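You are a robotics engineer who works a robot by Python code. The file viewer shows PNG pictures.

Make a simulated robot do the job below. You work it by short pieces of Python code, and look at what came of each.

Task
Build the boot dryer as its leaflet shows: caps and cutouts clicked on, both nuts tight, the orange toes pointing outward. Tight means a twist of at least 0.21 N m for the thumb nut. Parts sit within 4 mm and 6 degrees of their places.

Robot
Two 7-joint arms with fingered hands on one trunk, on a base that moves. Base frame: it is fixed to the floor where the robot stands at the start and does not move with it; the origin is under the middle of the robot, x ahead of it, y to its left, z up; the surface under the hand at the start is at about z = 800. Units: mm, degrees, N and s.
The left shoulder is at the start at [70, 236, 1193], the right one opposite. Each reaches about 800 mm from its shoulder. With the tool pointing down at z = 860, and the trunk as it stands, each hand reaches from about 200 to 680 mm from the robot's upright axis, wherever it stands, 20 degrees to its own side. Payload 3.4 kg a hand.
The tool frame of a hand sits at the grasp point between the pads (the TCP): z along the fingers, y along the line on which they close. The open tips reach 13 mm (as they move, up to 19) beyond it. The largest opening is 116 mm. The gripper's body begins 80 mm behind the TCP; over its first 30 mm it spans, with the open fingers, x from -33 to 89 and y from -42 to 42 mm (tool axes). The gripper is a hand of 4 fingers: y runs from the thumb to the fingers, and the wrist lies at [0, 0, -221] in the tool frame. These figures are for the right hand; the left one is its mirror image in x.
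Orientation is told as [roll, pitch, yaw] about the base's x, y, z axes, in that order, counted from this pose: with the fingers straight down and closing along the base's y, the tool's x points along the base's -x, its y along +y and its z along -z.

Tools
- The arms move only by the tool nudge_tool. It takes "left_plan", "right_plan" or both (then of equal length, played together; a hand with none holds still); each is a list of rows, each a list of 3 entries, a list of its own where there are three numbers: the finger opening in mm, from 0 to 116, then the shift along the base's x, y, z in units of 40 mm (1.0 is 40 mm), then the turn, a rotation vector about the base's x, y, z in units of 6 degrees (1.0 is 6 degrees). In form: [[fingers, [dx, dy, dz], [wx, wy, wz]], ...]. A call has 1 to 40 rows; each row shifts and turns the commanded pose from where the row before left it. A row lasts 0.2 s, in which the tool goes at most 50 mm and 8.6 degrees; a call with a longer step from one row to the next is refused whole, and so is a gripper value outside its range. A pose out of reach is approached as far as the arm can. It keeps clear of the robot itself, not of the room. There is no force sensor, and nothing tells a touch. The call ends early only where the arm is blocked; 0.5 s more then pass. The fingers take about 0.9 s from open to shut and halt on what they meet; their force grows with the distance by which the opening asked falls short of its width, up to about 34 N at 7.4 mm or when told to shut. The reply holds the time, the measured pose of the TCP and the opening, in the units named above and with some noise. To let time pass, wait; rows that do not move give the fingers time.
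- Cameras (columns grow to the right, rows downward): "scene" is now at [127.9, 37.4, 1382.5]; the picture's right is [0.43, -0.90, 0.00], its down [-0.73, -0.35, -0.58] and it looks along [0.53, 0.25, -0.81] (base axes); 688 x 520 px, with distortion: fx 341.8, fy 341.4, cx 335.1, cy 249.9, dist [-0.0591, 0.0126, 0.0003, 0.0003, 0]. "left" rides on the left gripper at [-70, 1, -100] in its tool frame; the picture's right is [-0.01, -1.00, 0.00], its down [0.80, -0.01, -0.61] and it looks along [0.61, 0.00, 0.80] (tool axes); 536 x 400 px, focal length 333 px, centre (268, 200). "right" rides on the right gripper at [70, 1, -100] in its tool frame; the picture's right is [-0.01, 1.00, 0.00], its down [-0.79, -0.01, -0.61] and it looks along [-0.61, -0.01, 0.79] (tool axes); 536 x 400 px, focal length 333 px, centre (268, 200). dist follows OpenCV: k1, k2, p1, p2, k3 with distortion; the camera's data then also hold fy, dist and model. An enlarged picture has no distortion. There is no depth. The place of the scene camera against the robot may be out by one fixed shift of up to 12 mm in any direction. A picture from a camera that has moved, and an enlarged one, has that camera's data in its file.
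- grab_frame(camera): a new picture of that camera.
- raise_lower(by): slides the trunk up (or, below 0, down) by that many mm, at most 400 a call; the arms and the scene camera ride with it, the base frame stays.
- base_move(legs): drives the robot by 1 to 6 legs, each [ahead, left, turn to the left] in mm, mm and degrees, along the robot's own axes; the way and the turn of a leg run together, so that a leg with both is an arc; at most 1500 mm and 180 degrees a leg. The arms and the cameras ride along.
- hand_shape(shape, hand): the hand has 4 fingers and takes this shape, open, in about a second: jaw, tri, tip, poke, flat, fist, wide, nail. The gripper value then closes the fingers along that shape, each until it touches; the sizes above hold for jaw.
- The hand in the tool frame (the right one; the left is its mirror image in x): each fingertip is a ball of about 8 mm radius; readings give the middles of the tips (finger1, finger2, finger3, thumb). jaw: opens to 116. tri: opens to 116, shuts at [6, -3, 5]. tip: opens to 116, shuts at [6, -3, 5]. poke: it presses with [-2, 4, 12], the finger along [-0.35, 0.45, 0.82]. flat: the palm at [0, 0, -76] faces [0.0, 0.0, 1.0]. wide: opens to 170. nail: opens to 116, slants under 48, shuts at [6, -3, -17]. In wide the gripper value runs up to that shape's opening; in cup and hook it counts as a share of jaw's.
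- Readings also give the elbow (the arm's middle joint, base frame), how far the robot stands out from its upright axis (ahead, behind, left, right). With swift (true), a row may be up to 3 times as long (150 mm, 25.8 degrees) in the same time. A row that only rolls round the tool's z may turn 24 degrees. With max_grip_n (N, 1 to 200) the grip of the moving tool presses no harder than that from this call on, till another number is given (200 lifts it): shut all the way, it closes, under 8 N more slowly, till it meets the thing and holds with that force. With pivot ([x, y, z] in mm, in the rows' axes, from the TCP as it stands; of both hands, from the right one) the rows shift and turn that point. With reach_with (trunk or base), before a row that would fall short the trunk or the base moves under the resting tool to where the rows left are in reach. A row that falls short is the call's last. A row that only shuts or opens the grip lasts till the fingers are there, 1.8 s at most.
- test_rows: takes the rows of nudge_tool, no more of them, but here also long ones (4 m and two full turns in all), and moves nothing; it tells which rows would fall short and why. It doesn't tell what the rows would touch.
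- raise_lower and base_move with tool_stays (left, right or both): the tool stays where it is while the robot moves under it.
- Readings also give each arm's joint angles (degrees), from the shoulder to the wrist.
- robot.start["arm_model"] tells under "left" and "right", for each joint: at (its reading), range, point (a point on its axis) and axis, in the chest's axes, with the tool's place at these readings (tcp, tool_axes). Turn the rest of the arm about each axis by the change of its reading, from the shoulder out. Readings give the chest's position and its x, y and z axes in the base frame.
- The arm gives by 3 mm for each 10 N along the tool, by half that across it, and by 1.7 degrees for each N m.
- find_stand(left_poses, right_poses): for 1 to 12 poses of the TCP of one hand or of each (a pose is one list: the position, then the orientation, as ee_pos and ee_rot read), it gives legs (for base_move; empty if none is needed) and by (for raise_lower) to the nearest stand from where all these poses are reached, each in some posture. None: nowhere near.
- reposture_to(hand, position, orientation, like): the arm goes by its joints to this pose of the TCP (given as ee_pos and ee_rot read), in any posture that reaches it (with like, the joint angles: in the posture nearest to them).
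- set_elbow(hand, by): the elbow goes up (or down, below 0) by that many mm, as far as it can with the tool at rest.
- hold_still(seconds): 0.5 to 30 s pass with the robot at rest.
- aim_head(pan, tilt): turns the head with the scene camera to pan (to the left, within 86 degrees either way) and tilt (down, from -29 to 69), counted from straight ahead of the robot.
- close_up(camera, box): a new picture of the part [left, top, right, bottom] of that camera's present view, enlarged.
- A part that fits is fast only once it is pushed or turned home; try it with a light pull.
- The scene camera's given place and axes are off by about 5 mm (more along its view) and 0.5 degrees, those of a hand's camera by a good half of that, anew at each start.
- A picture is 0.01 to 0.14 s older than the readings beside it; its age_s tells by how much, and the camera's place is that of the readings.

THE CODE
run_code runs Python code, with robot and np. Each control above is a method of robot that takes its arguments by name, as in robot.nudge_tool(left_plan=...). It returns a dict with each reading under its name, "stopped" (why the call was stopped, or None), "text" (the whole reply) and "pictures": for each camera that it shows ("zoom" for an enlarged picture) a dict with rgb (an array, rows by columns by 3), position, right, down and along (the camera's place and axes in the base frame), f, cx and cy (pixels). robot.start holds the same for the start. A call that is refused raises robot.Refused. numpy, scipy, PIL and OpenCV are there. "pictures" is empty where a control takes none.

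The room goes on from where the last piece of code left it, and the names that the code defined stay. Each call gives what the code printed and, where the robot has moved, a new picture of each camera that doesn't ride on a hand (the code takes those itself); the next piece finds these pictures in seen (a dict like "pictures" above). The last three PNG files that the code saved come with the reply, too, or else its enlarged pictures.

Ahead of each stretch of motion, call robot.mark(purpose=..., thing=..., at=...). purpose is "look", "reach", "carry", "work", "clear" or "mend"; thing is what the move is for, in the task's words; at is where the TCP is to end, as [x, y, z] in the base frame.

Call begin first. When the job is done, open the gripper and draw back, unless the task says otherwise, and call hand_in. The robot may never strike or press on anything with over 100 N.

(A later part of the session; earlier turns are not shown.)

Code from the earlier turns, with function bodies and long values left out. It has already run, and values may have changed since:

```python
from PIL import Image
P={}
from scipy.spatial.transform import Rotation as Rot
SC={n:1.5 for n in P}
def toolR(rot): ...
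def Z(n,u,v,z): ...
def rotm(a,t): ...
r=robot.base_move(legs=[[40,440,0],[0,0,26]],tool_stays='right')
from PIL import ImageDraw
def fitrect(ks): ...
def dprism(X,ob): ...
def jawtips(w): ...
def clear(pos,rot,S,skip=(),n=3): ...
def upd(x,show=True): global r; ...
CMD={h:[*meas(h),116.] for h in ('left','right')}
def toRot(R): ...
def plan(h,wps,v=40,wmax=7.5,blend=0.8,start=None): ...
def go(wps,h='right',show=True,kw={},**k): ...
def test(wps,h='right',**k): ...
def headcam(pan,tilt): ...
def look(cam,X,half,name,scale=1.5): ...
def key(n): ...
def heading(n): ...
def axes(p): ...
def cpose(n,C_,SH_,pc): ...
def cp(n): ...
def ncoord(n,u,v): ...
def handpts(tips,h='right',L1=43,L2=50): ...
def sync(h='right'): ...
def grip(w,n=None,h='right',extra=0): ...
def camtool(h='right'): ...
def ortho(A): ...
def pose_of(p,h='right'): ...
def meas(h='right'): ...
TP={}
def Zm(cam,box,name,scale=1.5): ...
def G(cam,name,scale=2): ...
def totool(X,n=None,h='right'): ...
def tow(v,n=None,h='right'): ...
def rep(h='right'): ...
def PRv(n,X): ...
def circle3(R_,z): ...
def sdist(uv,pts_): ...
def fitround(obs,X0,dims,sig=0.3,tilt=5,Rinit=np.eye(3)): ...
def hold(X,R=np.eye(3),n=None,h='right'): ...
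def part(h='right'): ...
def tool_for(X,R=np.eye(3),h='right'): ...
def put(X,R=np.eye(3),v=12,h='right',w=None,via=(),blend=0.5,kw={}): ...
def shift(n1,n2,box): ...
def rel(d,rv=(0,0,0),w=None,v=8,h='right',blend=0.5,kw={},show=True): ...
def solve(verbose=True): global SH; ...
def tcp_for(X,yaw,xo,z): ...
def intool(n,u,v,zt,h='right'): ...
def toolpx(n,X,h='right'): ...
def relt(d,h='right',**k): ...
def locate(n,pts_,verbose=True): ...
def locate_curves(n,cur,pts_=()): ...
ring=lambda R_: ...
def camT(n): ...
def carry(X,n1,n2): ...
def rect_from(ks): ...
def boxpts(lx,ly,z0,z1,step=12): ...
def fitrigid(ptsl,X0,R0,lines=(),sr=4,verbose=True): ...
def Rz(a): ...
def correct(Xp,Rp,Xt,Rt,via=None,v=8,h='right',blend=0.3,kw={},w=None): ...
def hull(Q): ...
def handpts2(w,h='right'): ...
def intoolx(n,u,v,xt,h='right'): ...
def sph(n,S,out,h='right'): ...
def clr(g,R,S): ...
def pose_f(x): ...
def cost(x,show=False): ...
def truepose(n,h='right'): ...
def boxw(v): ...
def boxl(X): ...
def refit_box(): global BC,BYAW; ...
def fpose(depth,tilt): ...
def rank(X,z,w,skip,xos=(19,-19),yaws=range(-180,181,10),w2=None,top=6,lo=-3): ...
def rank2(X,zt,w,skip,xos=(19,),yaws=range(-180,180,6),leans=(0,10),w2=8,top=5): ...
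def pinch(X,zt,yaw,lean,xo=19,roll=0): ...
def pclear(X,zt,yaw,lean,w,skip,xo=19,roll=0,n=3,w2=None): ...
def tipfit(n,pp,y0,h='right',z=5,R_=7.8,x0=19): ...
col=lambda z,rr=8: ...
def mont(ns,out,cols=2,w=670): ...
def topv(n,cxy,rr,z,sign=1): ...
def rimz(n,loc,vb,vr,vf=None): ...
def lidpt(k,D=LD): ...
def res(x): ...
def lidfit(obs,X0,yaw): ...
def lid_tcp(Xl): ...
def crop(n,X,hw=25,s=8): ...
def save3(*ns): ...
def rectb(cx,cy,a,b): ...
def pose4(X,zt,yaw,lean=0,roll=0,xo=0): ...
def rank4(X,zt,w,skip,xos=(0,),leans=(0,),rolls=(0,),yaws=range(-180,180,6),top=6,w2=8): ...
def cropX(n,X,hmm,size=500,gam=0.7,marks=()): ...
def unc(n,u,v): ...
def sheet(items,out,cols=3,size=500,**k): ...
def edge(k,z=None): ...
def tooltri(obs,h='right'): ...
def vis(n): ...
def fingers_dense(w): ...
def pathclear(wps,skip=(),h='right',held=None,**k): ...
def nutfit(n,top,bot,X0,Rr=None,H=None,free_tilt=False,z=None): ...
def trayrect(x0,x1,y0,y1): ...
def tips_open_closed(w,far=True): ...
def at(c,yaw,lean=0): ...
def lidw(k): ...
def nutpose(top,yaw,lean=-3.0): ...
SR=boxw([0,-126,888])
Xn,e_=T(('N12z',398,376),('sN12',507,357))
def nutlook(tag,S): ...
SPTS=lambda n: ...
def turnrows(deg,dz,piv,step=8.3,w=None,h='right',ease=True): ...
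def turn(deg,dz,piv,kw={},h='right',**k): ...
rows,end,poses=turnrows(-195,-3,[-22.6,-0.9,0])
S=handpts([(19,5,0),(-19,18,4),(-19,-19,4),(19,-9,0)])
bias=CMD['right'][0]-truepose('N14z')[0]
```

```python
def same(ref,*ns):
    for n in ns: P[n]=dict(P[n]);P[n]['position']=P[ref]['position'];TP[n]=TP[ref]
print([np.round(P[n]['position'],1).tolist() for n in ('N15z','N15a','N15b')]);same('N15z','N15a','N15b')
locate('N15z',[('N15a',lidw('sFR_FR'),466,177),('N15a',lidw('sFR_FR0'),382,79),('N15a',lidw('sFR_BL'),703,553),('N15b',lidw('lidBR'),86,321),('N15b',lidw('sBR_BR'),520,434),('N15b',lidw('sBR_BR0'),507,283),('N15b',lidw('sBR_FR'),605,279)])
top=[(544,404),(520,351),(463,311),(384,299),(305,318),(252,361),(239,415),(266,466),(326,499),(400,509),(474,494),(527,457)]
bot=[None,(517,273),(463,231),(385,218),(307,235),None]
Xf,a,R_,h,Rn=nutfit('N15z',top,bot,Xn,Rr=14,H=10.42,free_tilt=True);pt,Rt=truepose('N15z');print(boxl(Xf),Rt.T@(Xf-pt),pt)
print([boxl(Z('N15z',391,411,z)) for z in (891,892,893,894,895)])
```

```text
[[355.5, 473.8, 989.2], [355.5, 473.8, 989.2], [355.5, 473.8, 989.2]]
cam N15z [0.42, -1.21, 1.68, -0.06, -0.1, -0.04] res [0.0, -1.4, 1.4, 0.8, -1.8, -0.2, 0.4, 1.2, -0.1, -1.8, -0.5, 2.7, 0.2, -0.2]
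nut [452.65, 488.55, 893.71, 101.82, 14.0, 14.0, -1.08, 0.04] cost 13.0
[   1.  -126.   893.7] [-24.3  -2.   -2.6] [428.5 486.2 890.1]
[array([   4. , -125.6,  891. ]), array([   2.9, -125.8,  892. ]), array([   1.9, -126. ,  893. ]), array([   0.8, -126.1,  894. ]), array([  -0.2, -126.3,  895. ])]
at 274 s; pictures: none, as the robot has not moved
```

```python
def rollrows(deg,w,step=23,h='right',R=None):
    R=CMD[h][1] if R is None else R;ax=-R[:,2]   # up along the tool axis
    n=int(np.ceil(abs(deg)/step))+1;wt=np.ones(n)
    if n>2: wt[0]=wt[-1]=0.5
    return [[float(w),[0,0,0],[float(x) for x in ax*deg*t/wt.sum()/6]] for t in wt],rotm(ax,np.radians(deg))@R
def send(rows,end,kw={},h='right'):
    upd(robot.nudge_tool(**{h+'_plan':rows},**kw),False);CMD[h]=end;rep(h)
    print('  err',meas(h)[0]-end[0],'yaw err',round(float(Rot.from_matrix(meas(h)[1]@end[1].T).as_rotvec(degrees=True)[2]),2),r[h+'_fingertips'],[l for l in r['text'].split('\n') if 'allow' in l])
p,R,_=CMD['right'];bias=p-pt
CEN=np.array([-0.85,-0.9,0])
R1=toolR([0,0,35]);tg=np.array([Xf[0],Xf[1],891.8])-R1@CEN+bias
rows1,end1,_=plan('right',[(p+[0,0,1.5],None,33,1),(tg,R1,26,9)],blend=0.3,wmax=8)
rows2,R2=rollrows(133,24,R=R1)
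print(robot.test_rows(right_plan=rows1+rows2)['text'][:100])
print(pathclear([(p+[0,0,1.5],None,33,1),(tg,R1,26,9)],blend=0.3,wmax=8,skip=('studR',)))
send(rows1+rows2,[tg,R2,24],kw={'max_grip_n':200})
def nutlook4(tag,S):
    pt,Rt=meas('right');look('right',pt+Rt@[-1,-1,3],38,tag+'z')
nutlook4('N16',SR);G('right','N16')
```

```text
every row is in reach
right fingertips at the last pose, as now bent (base frame): [[470.0, 482.0, 8
[(3.6, 'boxlid', 0), (6.9, 'sFR', 1), (19.4, 'sBR', 5)]
t 284.4 right [452.9 491.3 893.1] [0.38, 0.3, 168.34] w 23.6 q [70, 41, -97, 110, 68, -77, -161] stopped None ["right joints allow a turn about the tool's z of: [360.0, -10.0]"]
  err [ 1.6  1.  -1.8] yaw err 0.33 [[19.6, 20.0, 5.4], [-20.2, 20.4, 4.5], [-18.4, -19.3, 5.3], [17.3, -20.3, 3.8]] ["right joints allow a turn about the tool's z of: [360.0, -10.0]"]
at 284 s; pictures: scene, N16z.png, N16.png
```

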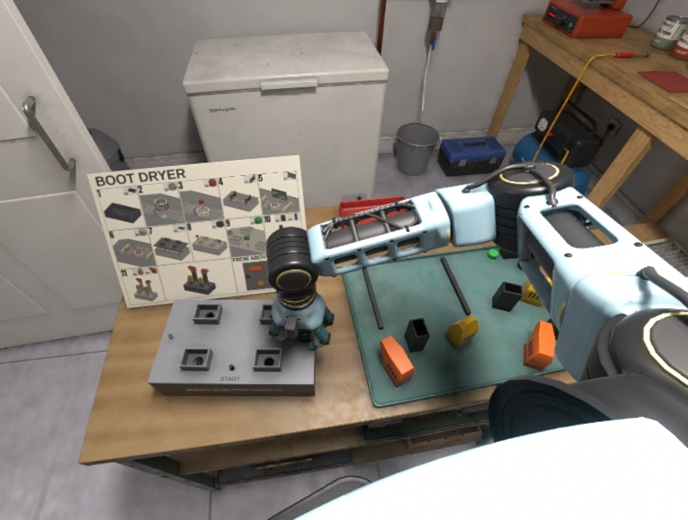

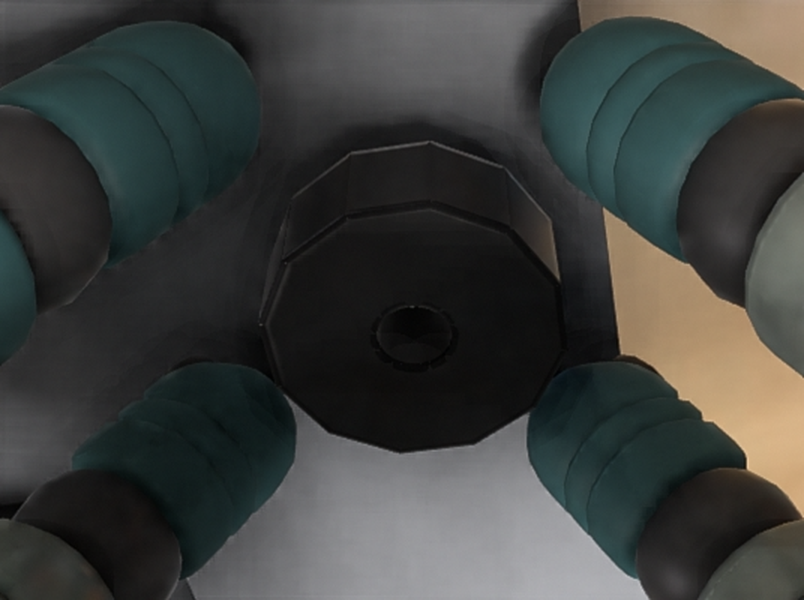

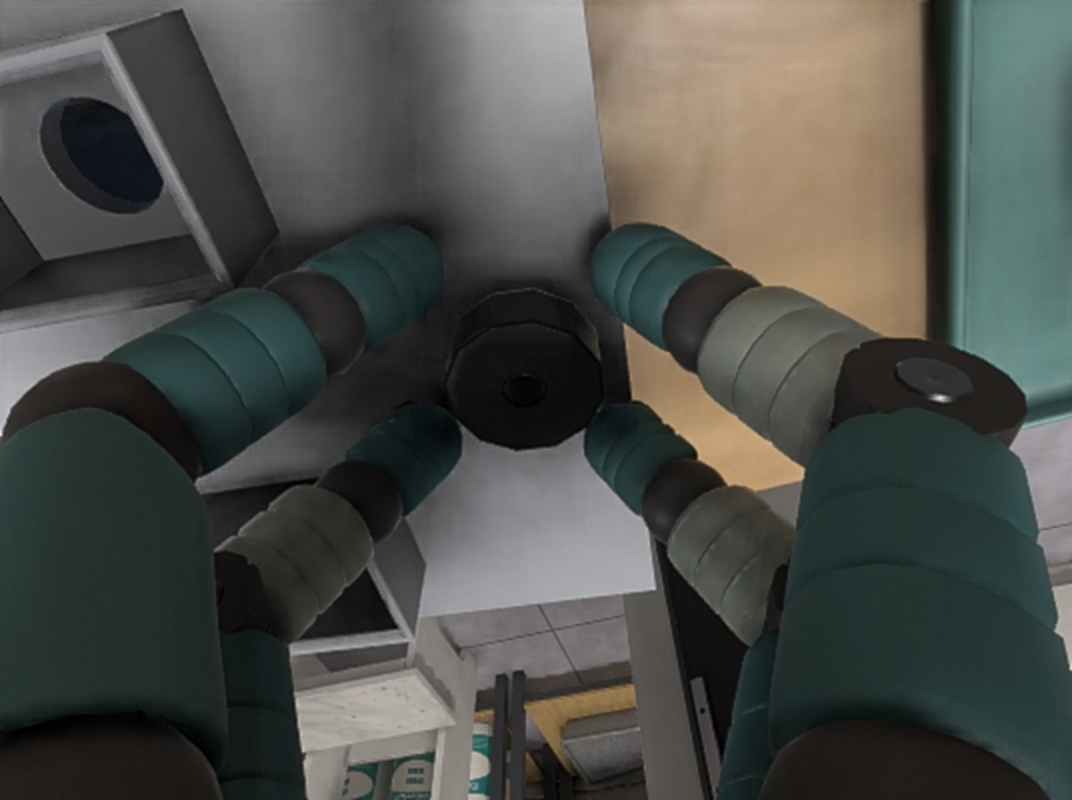

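```python
locate('N16',[('N16',lidw(k),u,v) for k,u,v in (('sBR_BR',106,34),('sBR_BR0',181,8),('sBR_FR0',279,233),('sFR_FR',415,643),('sFR_FR0',426,565),('lidFR',657,590))])
top=[(565,347),(558,283),(509,226),(430,202),(347,213),(284,261),(259,324),(277,384),(329,433),(401,453),(477,443),None]
bot=[None,(552,219),(505,167),(430,141),(350,153),(291,197)]
Xf,a,R_,h,Rn=nutfit('N16z',top,bot,Xn,Rr=14,H=10.42,free_tilt=True);pt,Rt=truepose('N16z');print(boxl(Xf),Rt.T@(Xf-pt),pt)
print([boxl(Z('N16z',414,337,z)) for z in (892,893,894,895)])
print(tipfit('N16z',[(297,432),(285,395),(285,472),(255,368)],-20,x0=-19),tipfit('N16z',[(527,432),(540,393),(540,478),(570,368)],20,x0=-19))
print(tipfit('N16z',[(262,112),(250,65),(250,160),(210,28)],-20),tipfit('N16z',[(540,105),(552,62),(552,155),(590,26)],20))
```

```text
cam N16 [2.52, -2.17, 2.48, -0.01, -0.01, 0.12] res [0.4, -1.8, -0.1, 0.7, 0.5, 0.3, 0.1, -1.8, -0.0, 1.7, -1.6, 0.2]
nut [452.43, 488.61, 893.77, -107.9, 14.0, 14.0, -0.16, -0.4] cost 8.6
[   0.8 -125.9  893.8] [-0.1  0.2 -3.9] [452.6 488.8 889.9]
[array([  -0.6, -125.6,  892. ]), array([   0.1, -125.7,  893. ]), array([   0.8, -125.9,  894. ]), array([   1.6, -126. ,  895. ])]
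(array([-19.4, -20.4]), array([ 0.1, -0. , -0.1, -0. ])) (array([-19.8,  19.4]), array([-0.,  0.,  0.,  0.]))
(array([ 17.7, -20.7]), array([-0.1,  0. ,  0. ,  0. ])) (array([17.8, 19.1]), array([-0.,  0.,  0., -0.]))
at 284 s; pictures: none, as the robot has not moved
```

```python
p,R,_=CMD['right'];d=R@[0.6,0.7,0]+[0,0,2.5]
rows=[[16.,[float(x) for x in d/40],[0,0,0]],[0.,[0,0,0],[0,0,0]]]
send(rows,[p+d,R,0],kw={'max_grip_n':200})
nutlook4('N17',SR)
rows,R2=rollrows(-336,0)
send(rows,[p+d,R2,0])
nutlook4('N18',SR);G('right','N18')
```

```text
t 286.3 right [451.6 489.2 894.6] [0.61, 0.23, 168.26] w 1.0 q [70, 41, -97, 110, 68, -77, -161] stopped None ["right joints allow a turn about the tool's z of: [360.0, -10.0]"]
  err [-0.3 -0.3 -2.8] yaw err 0.25 [[19.1, 3.8, 2.5], [-18.8, 2.8, 2.2], [-18.9, -2.5, 2.8], [20.2, -1.1, 0.6]] ["right joints allow a turn about the tool's z of: [360.0, -10.0]"]
t 290.1 right [451.7 489.  894.1] [0.18, 0.39, -168.0] w 0.3 q [32, 33, -54, 110, 45, -100, 160] stopped None ["right joints allow a turn about the tool's z of: [40.0, -350.0]"]
  err [-0.1 -0.4 -3.3] yaw err 0.0 [[19.1, 3.8, 2.5], [-18.8, 1.7, 0.8], [-19.0, -4.5, 4.1], [20.2, -1.1, 0.6]] ["right joints allow a turn about the tool's z of: [40.0, -350.0]"]
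at 290 s; pictures: scene, N17z.png, N18z.png, N18.png
```

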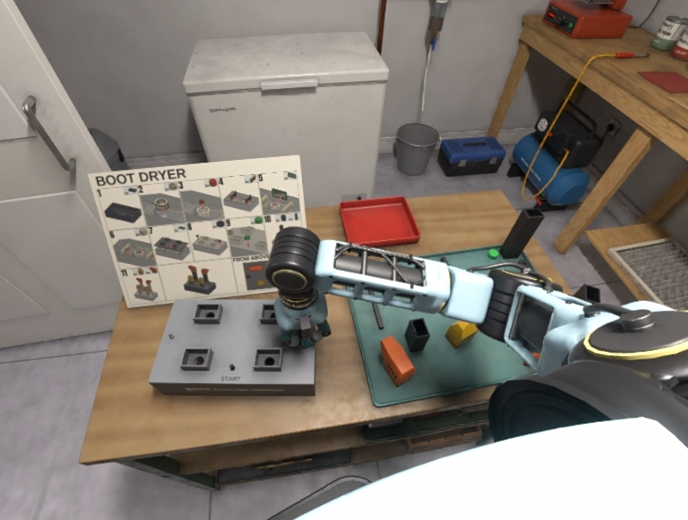

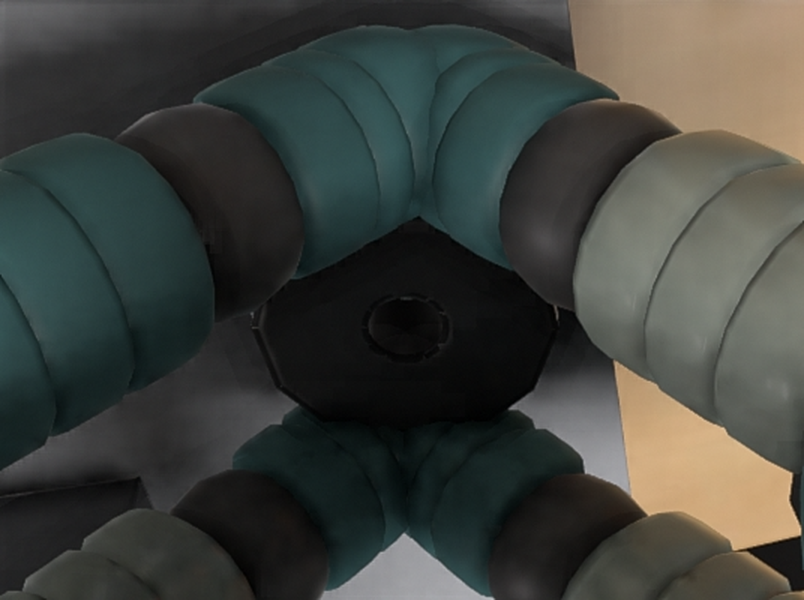

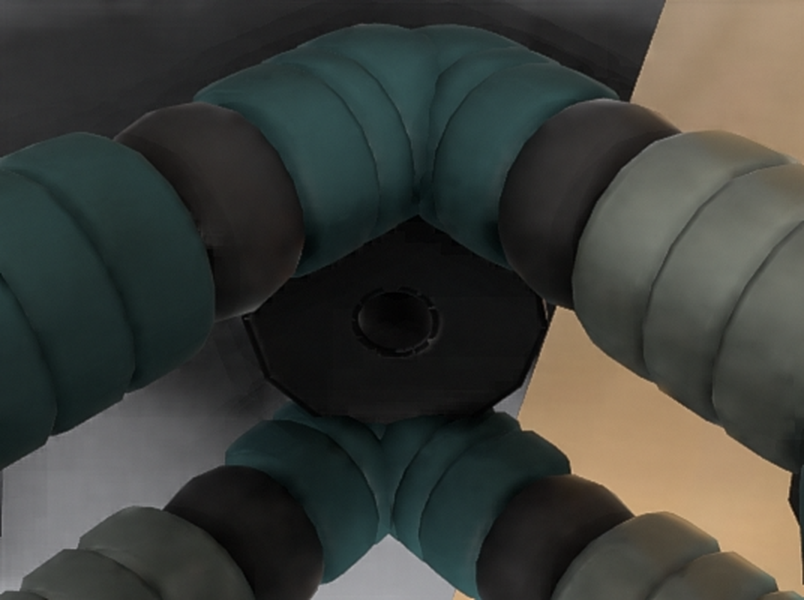

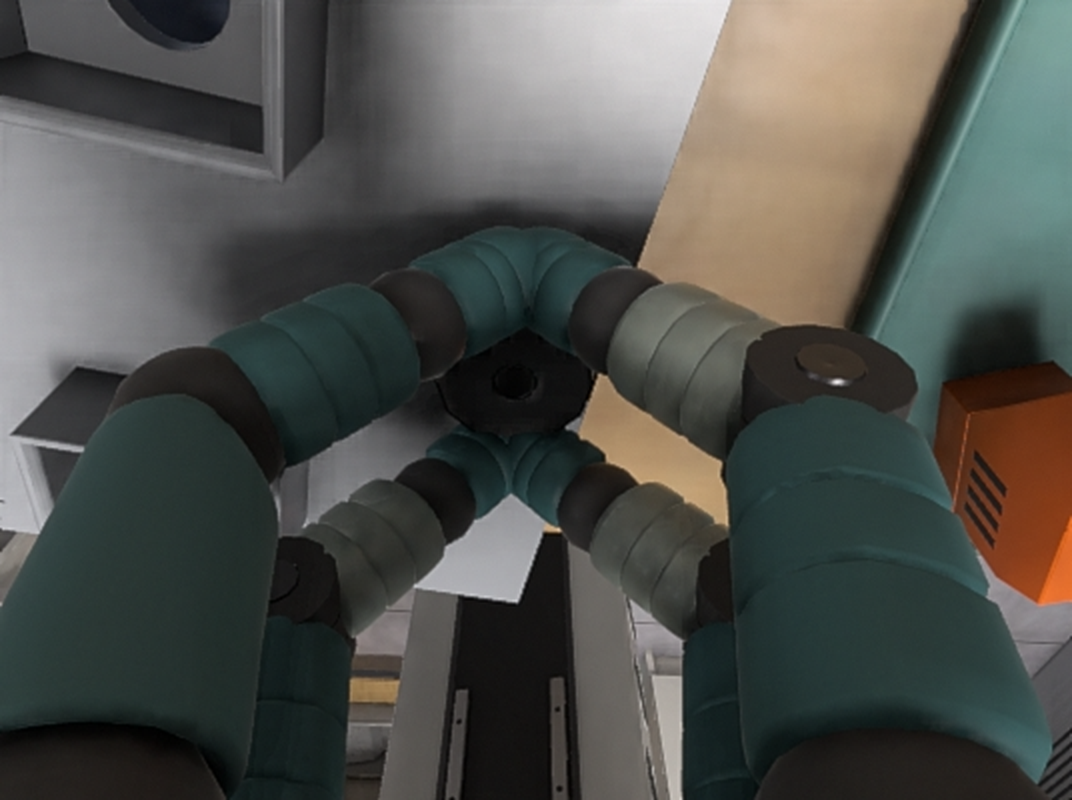

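```python
def bright(n,gam=0.45,out=None,sc=None):
    im=Image.fromarray(P[n]['rgb']);s=SC[n];im=im.resize((int(im.width*s),int(im.height*s)),Image.LANCZOS).point(lambda t:int(255*(t/255)**gam));im.save((out or n)+'.png')
locate('N18',[('N18',lidw(k),u,v) for k,u,v in (('sBR_FR',282,181),('sBR_FR0',325,134),('sFR_BL0',77,366),('sFR_BL',11,434),('lidFR',519,603))])
print([boxl(Z('N18z',396,323,z)) for z in (891,892,893,894)],truepose('N18z')[0])
bright('N17z');bright('N18z')
```

```text
cam N18 [1.88, -1.73, 1.85, 0.05, -0.03, 0.04] res [4.7, -0.7, -0.4, 2.1, -0.5, -0.1, -0.2, -0.1, -0.2, -1.1]
[array([  -1.3, -126.1,  891. ]), array([  -0.6, -126. ,  892. ]), array([   0. , -125.9,  893. ]), array([   0.7, -125.7,  894. ])] [452.5 487.3 891.5]
at 290 s; pictures: N17z.png, N18z.png
```

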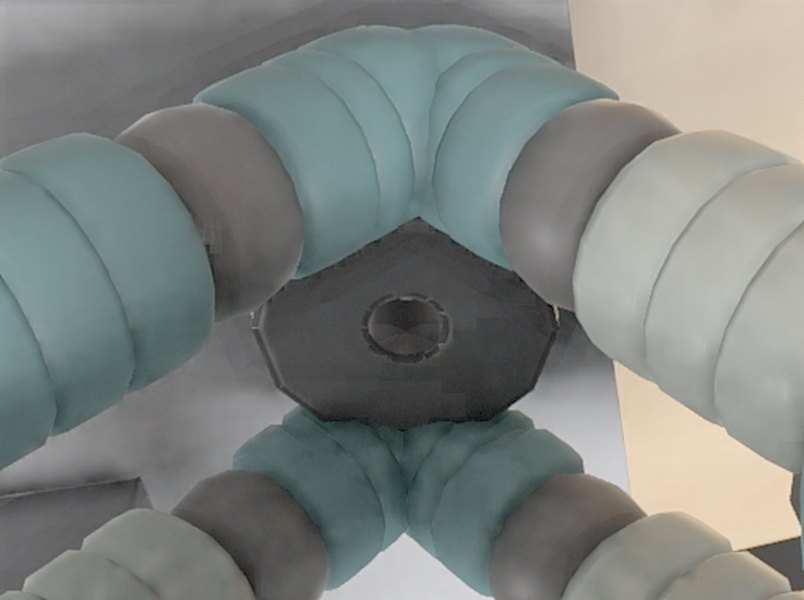

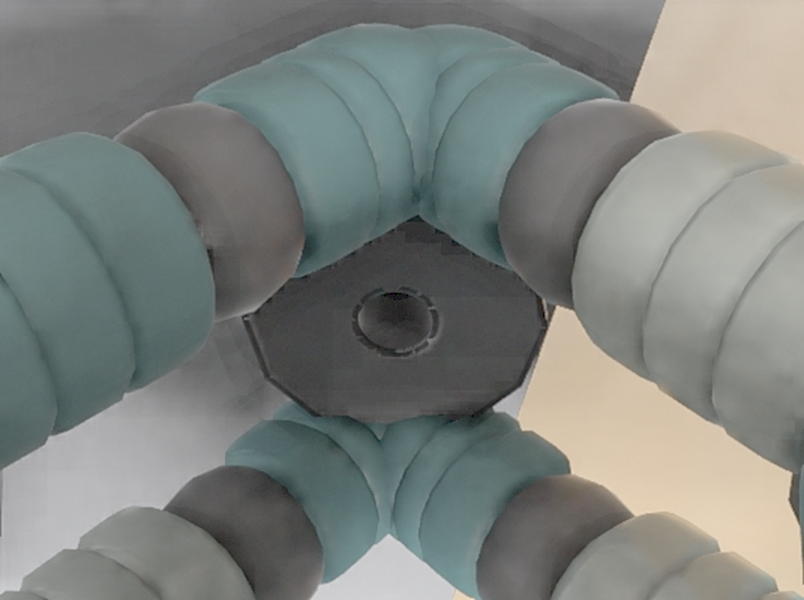

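```python
def rewind(deg,w=24):
    p,R,_=CMD['right'];rows,R2=rollrows(deg,w)
    send([[float(w),[0,0,0],[0,0,0]]]+rows,[p,R2,w],kw={'max_grip_n':200})
rewind(336)
nutlook4('N19',SR);G('right','N19');bright('N19z')
Zm('right',[0,0,170,170],'N19a',1.2)
```

```text
t 294.8 right [452.7 489.5 895.1] [0.33, 0.31, 167.91] w 24.2 q [70, 41, -97, 110, 68, -77, -161] stopped None ["right joints allow a turn about the tool's z of: [360.0, -10.0]"]
  err [ 0.9 -0.  -2.3] yaw err -0.09 [[19.4, 20.4, 4.8], [-18.7, 20.6, 4.6], [-19.1, -19.8, 5.1], [18.4, -20.4, 4.2]] ["right joints allow a turn about the tool's z of: [360.0, -10.0]"]
at 295 s; pictures: scene, N19.png, N19z.png, N19a.png
```

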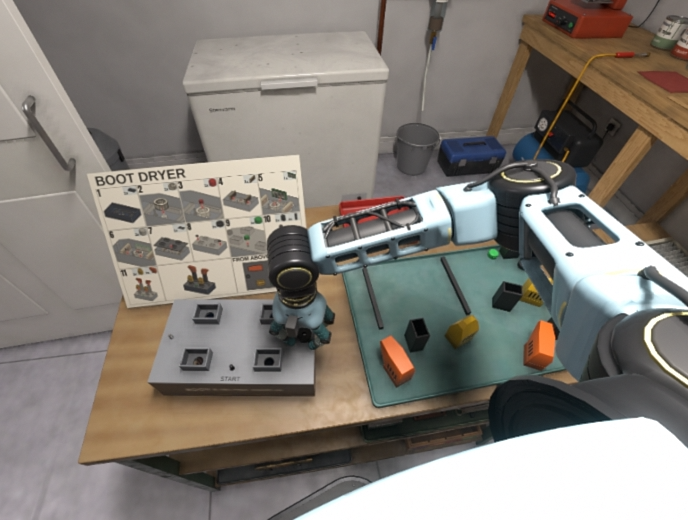

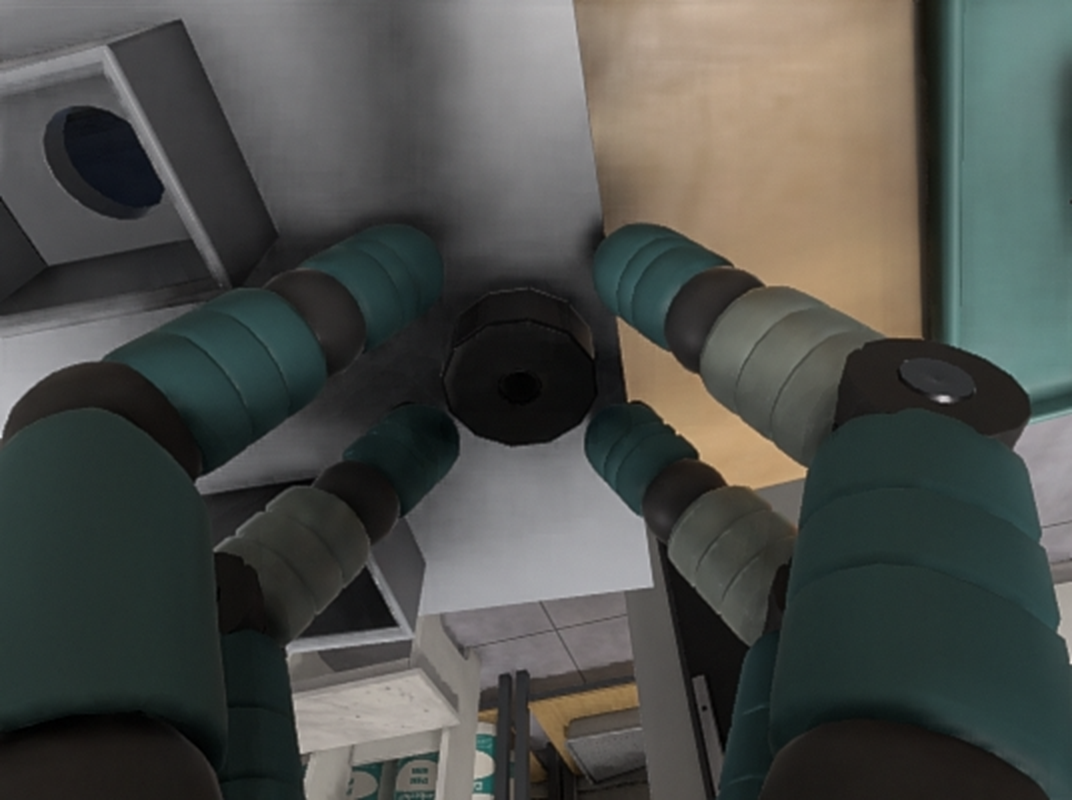

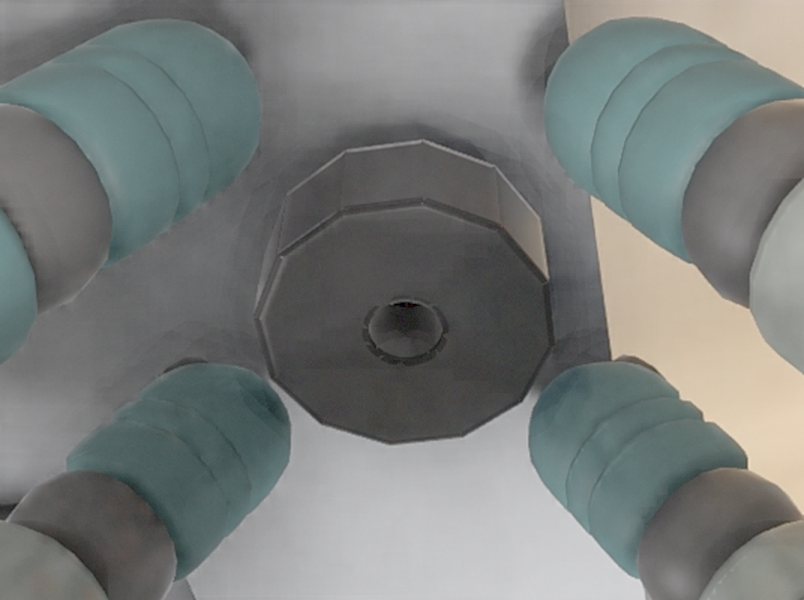

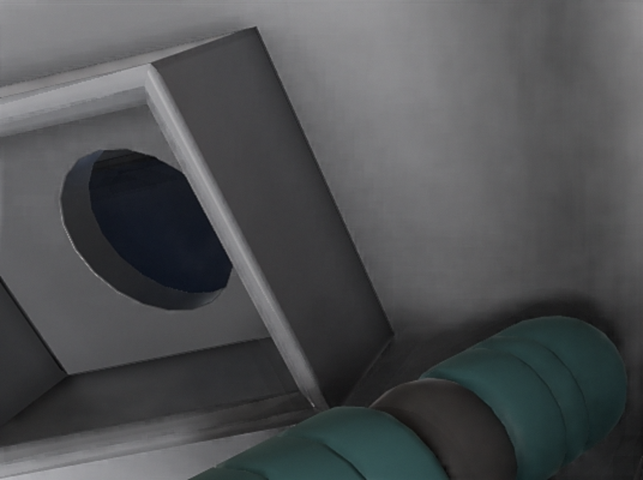

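```python
locate('N19',[('N19',lidw(k),u,v) for k,u,v in (('sBR_BR',106,45),('sBR_BR0',181,19),('sBR_FR0',277,235),('sFR_FR',415,638),('sFR_FR0',426,563),('lidFR',653,586))])
top=[(555,340),(547,280),(500,225),(423,199),(339,207),(279,255),(254,317),(270,376),(320,424),(390,444),(466,435),(522,400)]
bot=[None,(541,217),(496,166),(422,141),(344,152),(287,194)]
Xf,a,R_,h,Rn=nutfit('N19z',top,bot,Xn,Rr=14,H=10.42,free_tilt=True);pt,Rt=truepose('N19z');print(boxl(Xf),Rt.T@(Xf-pt),pt)
print([boxl(Z('N19z',405,330,z)) for z in (892,893,894,895)])
for n,tp in (('N17z',[(556,335),None,None,None,None,None,(253,327),(277,385),None,None,None,(533,391)]),('N18z',[(547,322),None,None,None,None,None,(243,319),(268,376),None,None,None,(524,380)])):
    nutfit(n,tp,[],Xn,Rr=14,H=10.42)
```

```text
cam N19 [1.83, -2.91, 1.77, -0.0, -0.03, 0.16] res [1.5, -1.1, -1.0, -0.0, 1.1, 1.6, -0.3, -1.2, -0.5, 0.8, -0.6, 0.1]
nut [452.26, 488.4, 893.17, 250.73, 14.0, 14.0, 0.06, -0.45] cost 8.3
[   0.7 -126.2  893.2] [-1.4 -0.7 -1.2] [453.5 487.4 892. ]
[array([  -0.2, -125.9,  892. ]), array([   0.5, -126.1,  893. ]), array([   1.2, -126.2,  894. ]), array([   1.9, -126.4,  895. ])]
nut [450.22, 490.18, 895.7, -104.11, 14.0, 14.0, -0.0, -0.0] cost 2.3
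nut [451.58, 488.76, 892.32, -79.24, 14.0, 14.0, -0.0, -0.0] cost 1.7
at 295 s; pictures: none, as the robot has not moved
```

```python
def stroke(deg,d=(0,0,0),dz=0,tag=None):
    p,R,_=CMD['right'];d=np.array(d,float)
    rows=[[16.,[float(x) for x in d/40],[0,0,0]],[0.,[0,0,0],[0,0,0]]]
    if dz: rows.append([0.,[0,0,dz/40],[0,0,0]])
    e=p+d+[0,0,dz]
    if tag: send(rows,[e,R,0]);nutlook4(tag+'a',SR);rows=[]
    rr,R2=rollrows(-deg,0);send(rows+rr,[e,R2,0])
    if tag: nutlook4(tag+'b',SR)
stroke(345,dz=-1.5,tag='N20')
rewind(345)
nutlook4('N21',SR);G('right','N21');bright('N21z')
def bmont(ns,out,gam=0.45,cols=2):
    M=Image.new('RGB',(804*cols,600*((len(ns)+cols-1)//cols)))
    for i,n in enumerate(ns):
        im=Image.fromarray(P[n]['rgb']).resize((804,600),Image.LANCZOS).point(lambda t:int(255*(t/255)**gam));ImageDraw.Draw(im).text((5,5),n,fill=(255,255,0));M.paste(im,((i%cols)*804,(i//cols)*600))
    M.save(out+'.png')
bmont(['N20az','N20bz'],'m1')
```

```text
t 296.6 right [452.3 489.7 896. ] [0.33, 0.34, 168.15] w 0.1 q [70, 41, -97, 110, 68, -77, -161] stopped None ["right joints allow a turn about the tool's z of: [360.0, -10.0]"]
  err [0.4 0.2 0.1] yaw err 0.15 [[19.5, 3.8, 4.2], [-19.1, 3.3, 3.2], [-18.5, -4.2, 4.1], [18.9, -4.9, 4.1]] ["right joints allow a turn about the tool's z of: [360.0, -10.0]"]
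t 300.5 right [452.9 489.4 894.5] [0.33, 0.52, -177.18] w 0.1 q [30, 32, -52, 110, 43, -102, 168] stopped None ["right joints allow a turn about the tool's z of: [30.0, -360.0]"]
  err [ 1.1 -0.  -1.4] yaw err -0.18 [[19.4, 3.4, 2.9], [-19.5, 2.6, 2.1], [-18.5, -4.2, 4.1], [18.5, -3.5, 2.3]] ["right joints allow a turn about the tool's z of: [30.0, -360.0]"]
t 305.2 right [452.6 489.3 894.6] [0.41, 0.3, 168.34] w 23.9 q [70, 41, -97, 110, 68, -77, -161] stopped None ["right joints allow a turn about the tool's z of: [360.0, -10.0]"]
  err [ 0.8 -0.1 -1.3] yaw err 0.34 [[18.0, 20.2, 4.8], [-19.5, 20.3, 4.9], [-19.2, -20.7, 5.1], [18.2, -19.5, 5.3]] ["right joints allow a turn about the tool's z of: [360.0, -10.0]"]
at 305 s; pictures: scene, N21.png, N21z.png, m1.png
```

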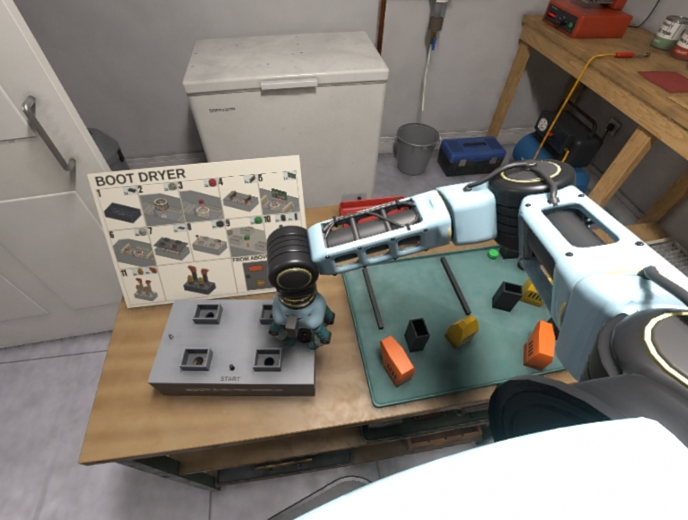

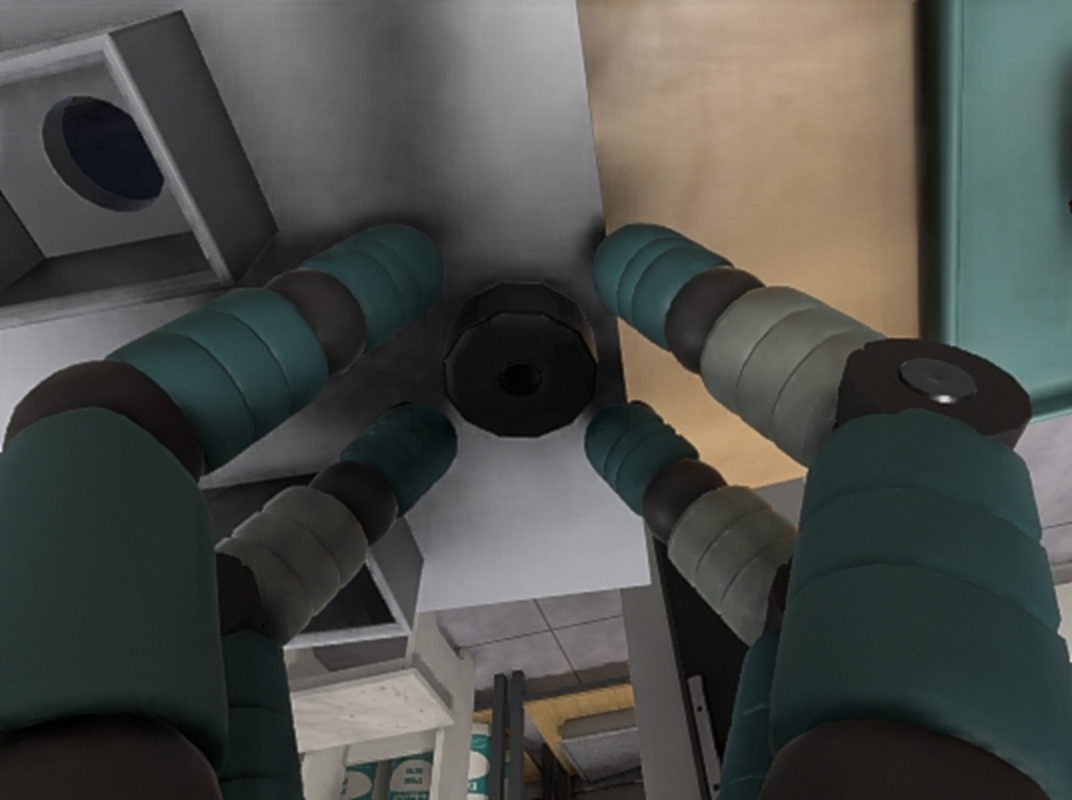

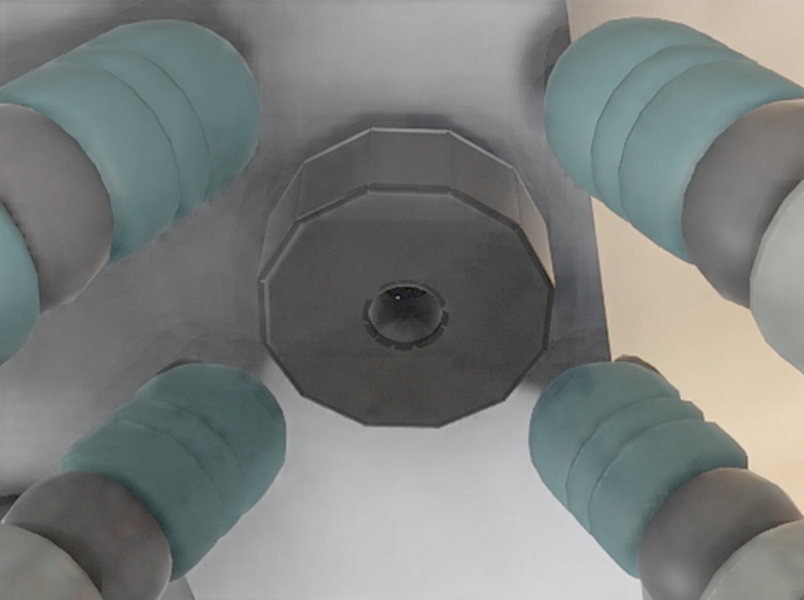

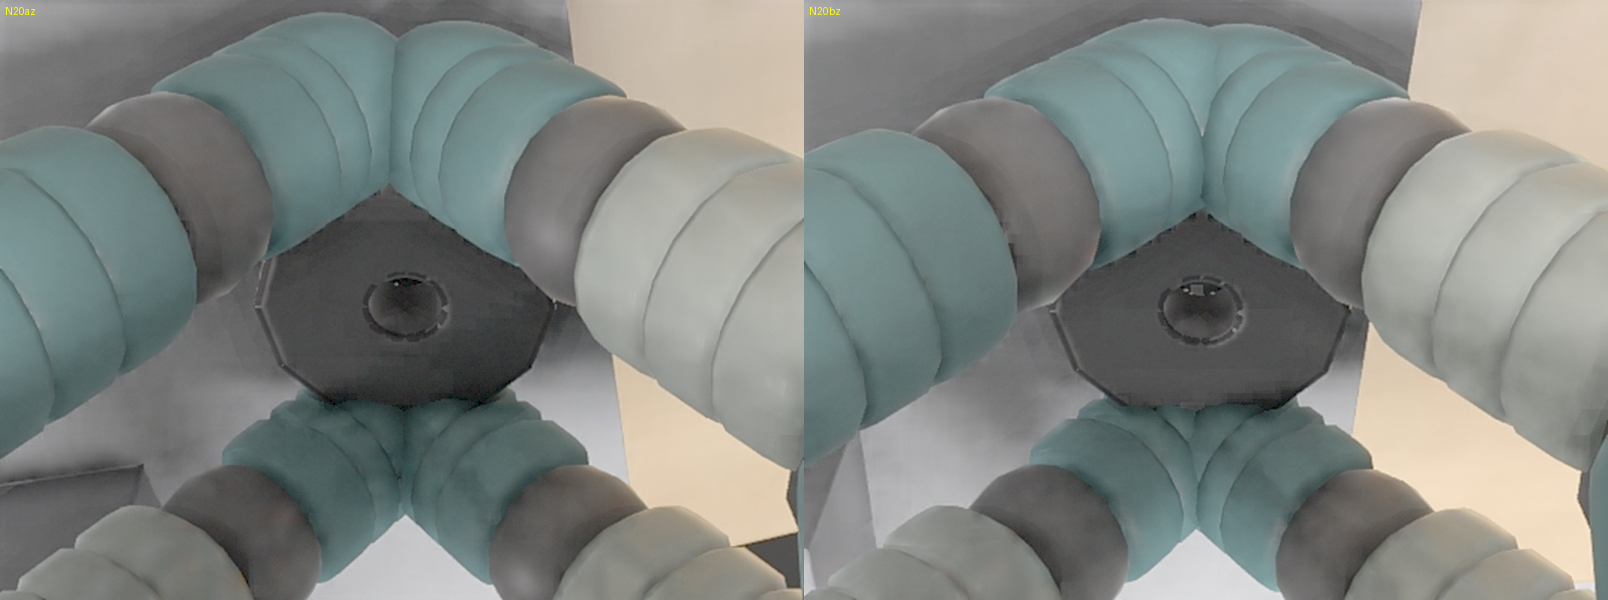

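```python
locate('N21',[('N21',lidw(k),u,v) for k,u,v in (('sBR_BR',106,34),('sBR_BR0',181,9),('sBR_FR0',278,230),('sFR_FR',412,636),('sFR_FR0',423,560),('lidFR',650,584))])
top=[(552,349),(554,287),(519,226),(451,188),(368,185),(296,221),(259,280),(262,343),(301,397),(366,426),(441,428),(509,400)]
bot=[None,None,(514,167),(449,130),(371,128),(302,162)]
Xf,a,R_,h,Rn=nutfit('N21z',top,bot,Xn,Rr=14,H=10.42,free_tilt=True);pt,Rt=truepose('N21z');print(boxl(Xf),Rt.T@(Xf-pt),pt)
print([boxl(Z('N21z',406,316,z)) for z in (891,892,893)])
```

```text
cam N21 [1.62, -1.99, 1.75, -0.02, -0.0, 0.1] res [1.9, -1.3, -0.4, 0.5, -0.4, 0.4, -0.2, -2.1, -0.2, 0.9, -0.1, 0.4]
nut [452.61, 488.25, 892.57, 241.17, 14.0, 14.0, 0.03, -0.54] cost 7.3
[   1.  -126.3  892.6] [-0.3 -0.6 -0.5] [452.8 487.6 892.1]
[array([  -0.2, -126. ,  891. ]), array([   0.5, -126.2,  892. ]), array([   1.2, -126.3,  893. ])]
at 305 s; pictures: none, as the robot has not moved
```

```python
stroke(345,dz=-0.8,tag='N22')
bmont(['N22az','N22bz'],'m1')
```

```text
t 306.9 right [451.2 489.2 891.4] [0.53, 0.32, 168.24] w 1.5 q [70, 41, -97, 110, 68, -77, -161] stopped None ["right joints allow a turn about the tool's z of: [360.0, -10.0]"]
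  err [-0.6 -0.3 -3.7] yaw err 0.24 [[19.1, 5.1, 1.3], [-19.2, 1.8, 2.2], [-19.0, -4.2, 0.1], [19.5, -1.3, 1.3]] ["right joints allow a turn about the tool's z of: [360.0, -10.0]"]
t 310.8 right [452.  488.6 892.1] [0.27, 0.23, -177.02] w 1.8 q [31, 32, -53, 110, 44, -101, 168] stopped None ["right joints allow a turn about the tool's z of: [30.0, -360.0]"]
  err [ 0.2 -0.8 -3. ] yaw err -0.02 [[19.1, 5.1, 1.3], [-19.3, 2.2, 3.5], [-18.5, -3.1, 0.2], [19.5, -1.3, 1.3]] ["right joints allow a turn about the tool's z of: [30.0, -360.0]"]
at 311 s; pictures: scene, N22az.png, N22bz.png, m1.png
```

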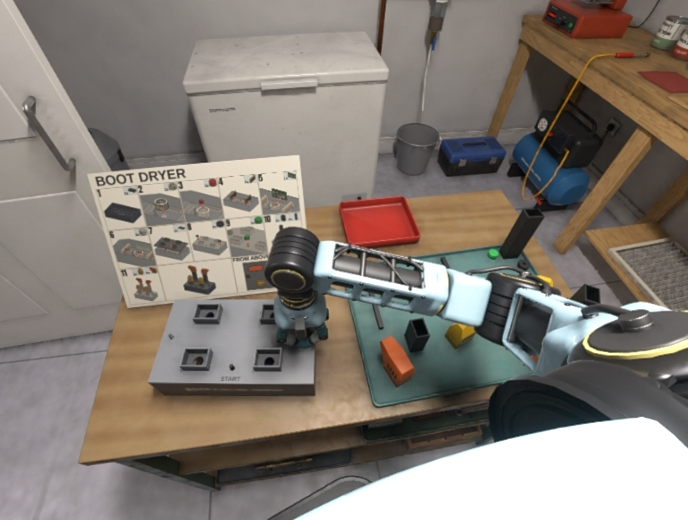

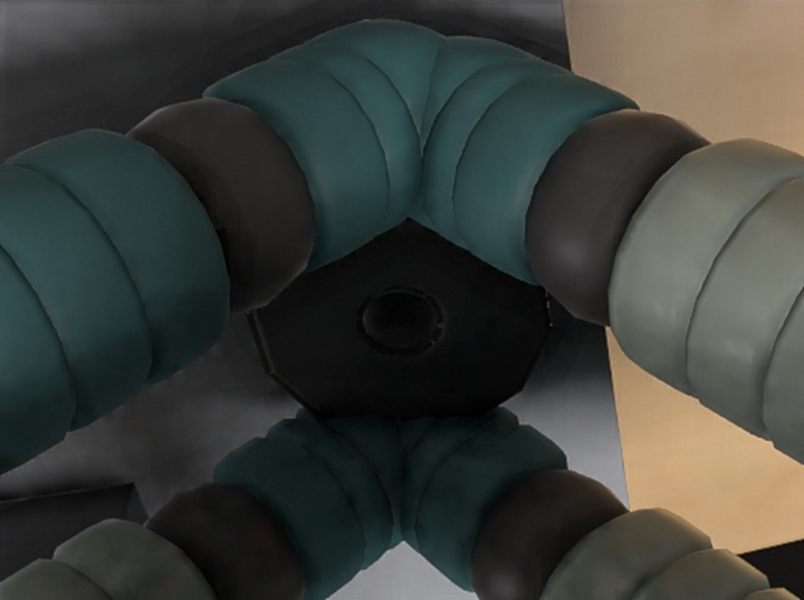

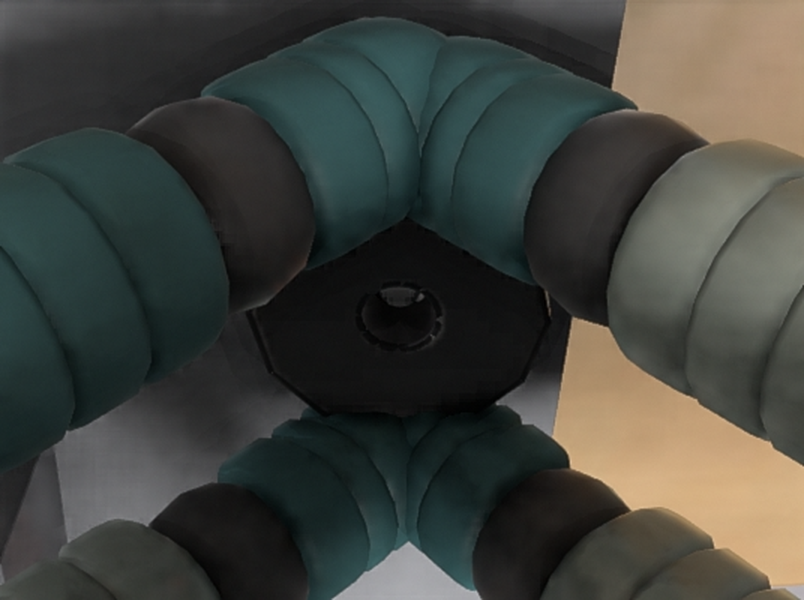

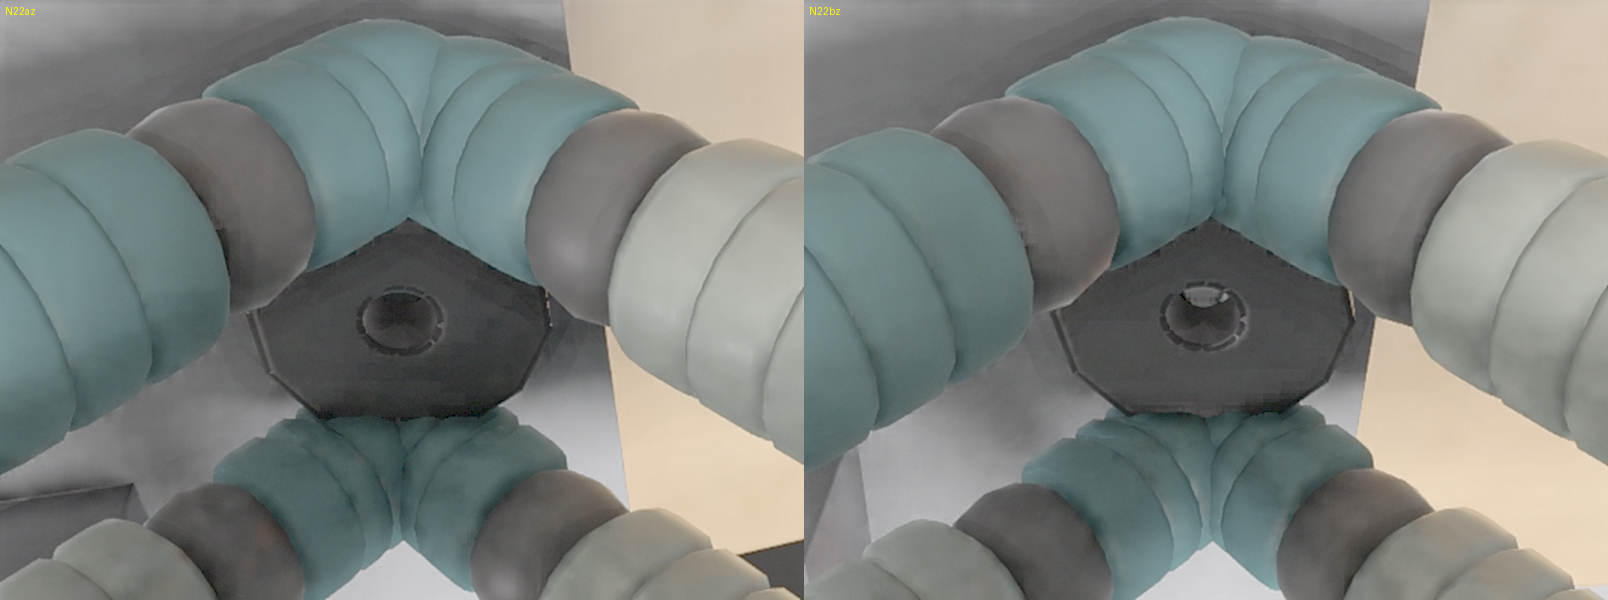

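```python
rewind(345)
nutlook4('N23',SR);G('right','N23')
stroke(345,dz=-0.3,tag='N24')
save3('N23');bmont(['N23z','N24az','N24bz'],'m1')
```

```text
t 315.5 right [452.8 489.3 893.7] [0.39, 0.31, 168.15] w 24.9 q [71, 41, -98, 110, 68, -76, -160] stopped None ["right joints allow a turn about the tool's z of: [360.0, -10.0]"]
  err [ 1.  -0.2 -1.4] yaw err 0.15 [[18.6, 20.3, 5.4], [-19.2, 19.8, 5.0], [-19.2, -19.6, 5.6], [19.0, -19.9, 4.4]] ["right joints allow a turn about the tool's z of: [360.0, -10.0]"]
t 317.3 right [451.6 489.1 892.6] [0.38, 0.23, 167.96] w 0.0 q [71, 41, -98, 110, 68, -76, -160] stopped None ["right joints allow a turn about the tool's z of: [360.0, -10.0]"]
  err [-0.2 -0.4 -2.2] yaw err -0.04 [[18.8, 6.8, 1.7], [-19.2, 1.6, 3.1], [-18.3, -4.2, 1.1], [20.3, -1.3, 3.5]] ["right joints allow a turn about the tool's z of: [360.0, -10.0]"]
t 321.2 right [452.9 486.1 892.3] [0.18, 0.27, -176.82] w 0.0 q [31, 33, -54, 110, 45, -101, 168] stopped None ["right joints allow a turn about the tool's z of: [40.0, -360.0]"]
  err [ 1.  -3.4 -2.5] yaw err 0.18 [[19.6, 6.3, 2.2], [-19.1, 5.2, 3.9], [-19.1, 0.1, -0.7], [19.2, 0.3, 1.6]] ["right joints allow a turn about the tool's z of: [40.0, -360.0]"]
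at 321 s; pictures: scene, N24bz.png, N23.png, m1.png
```

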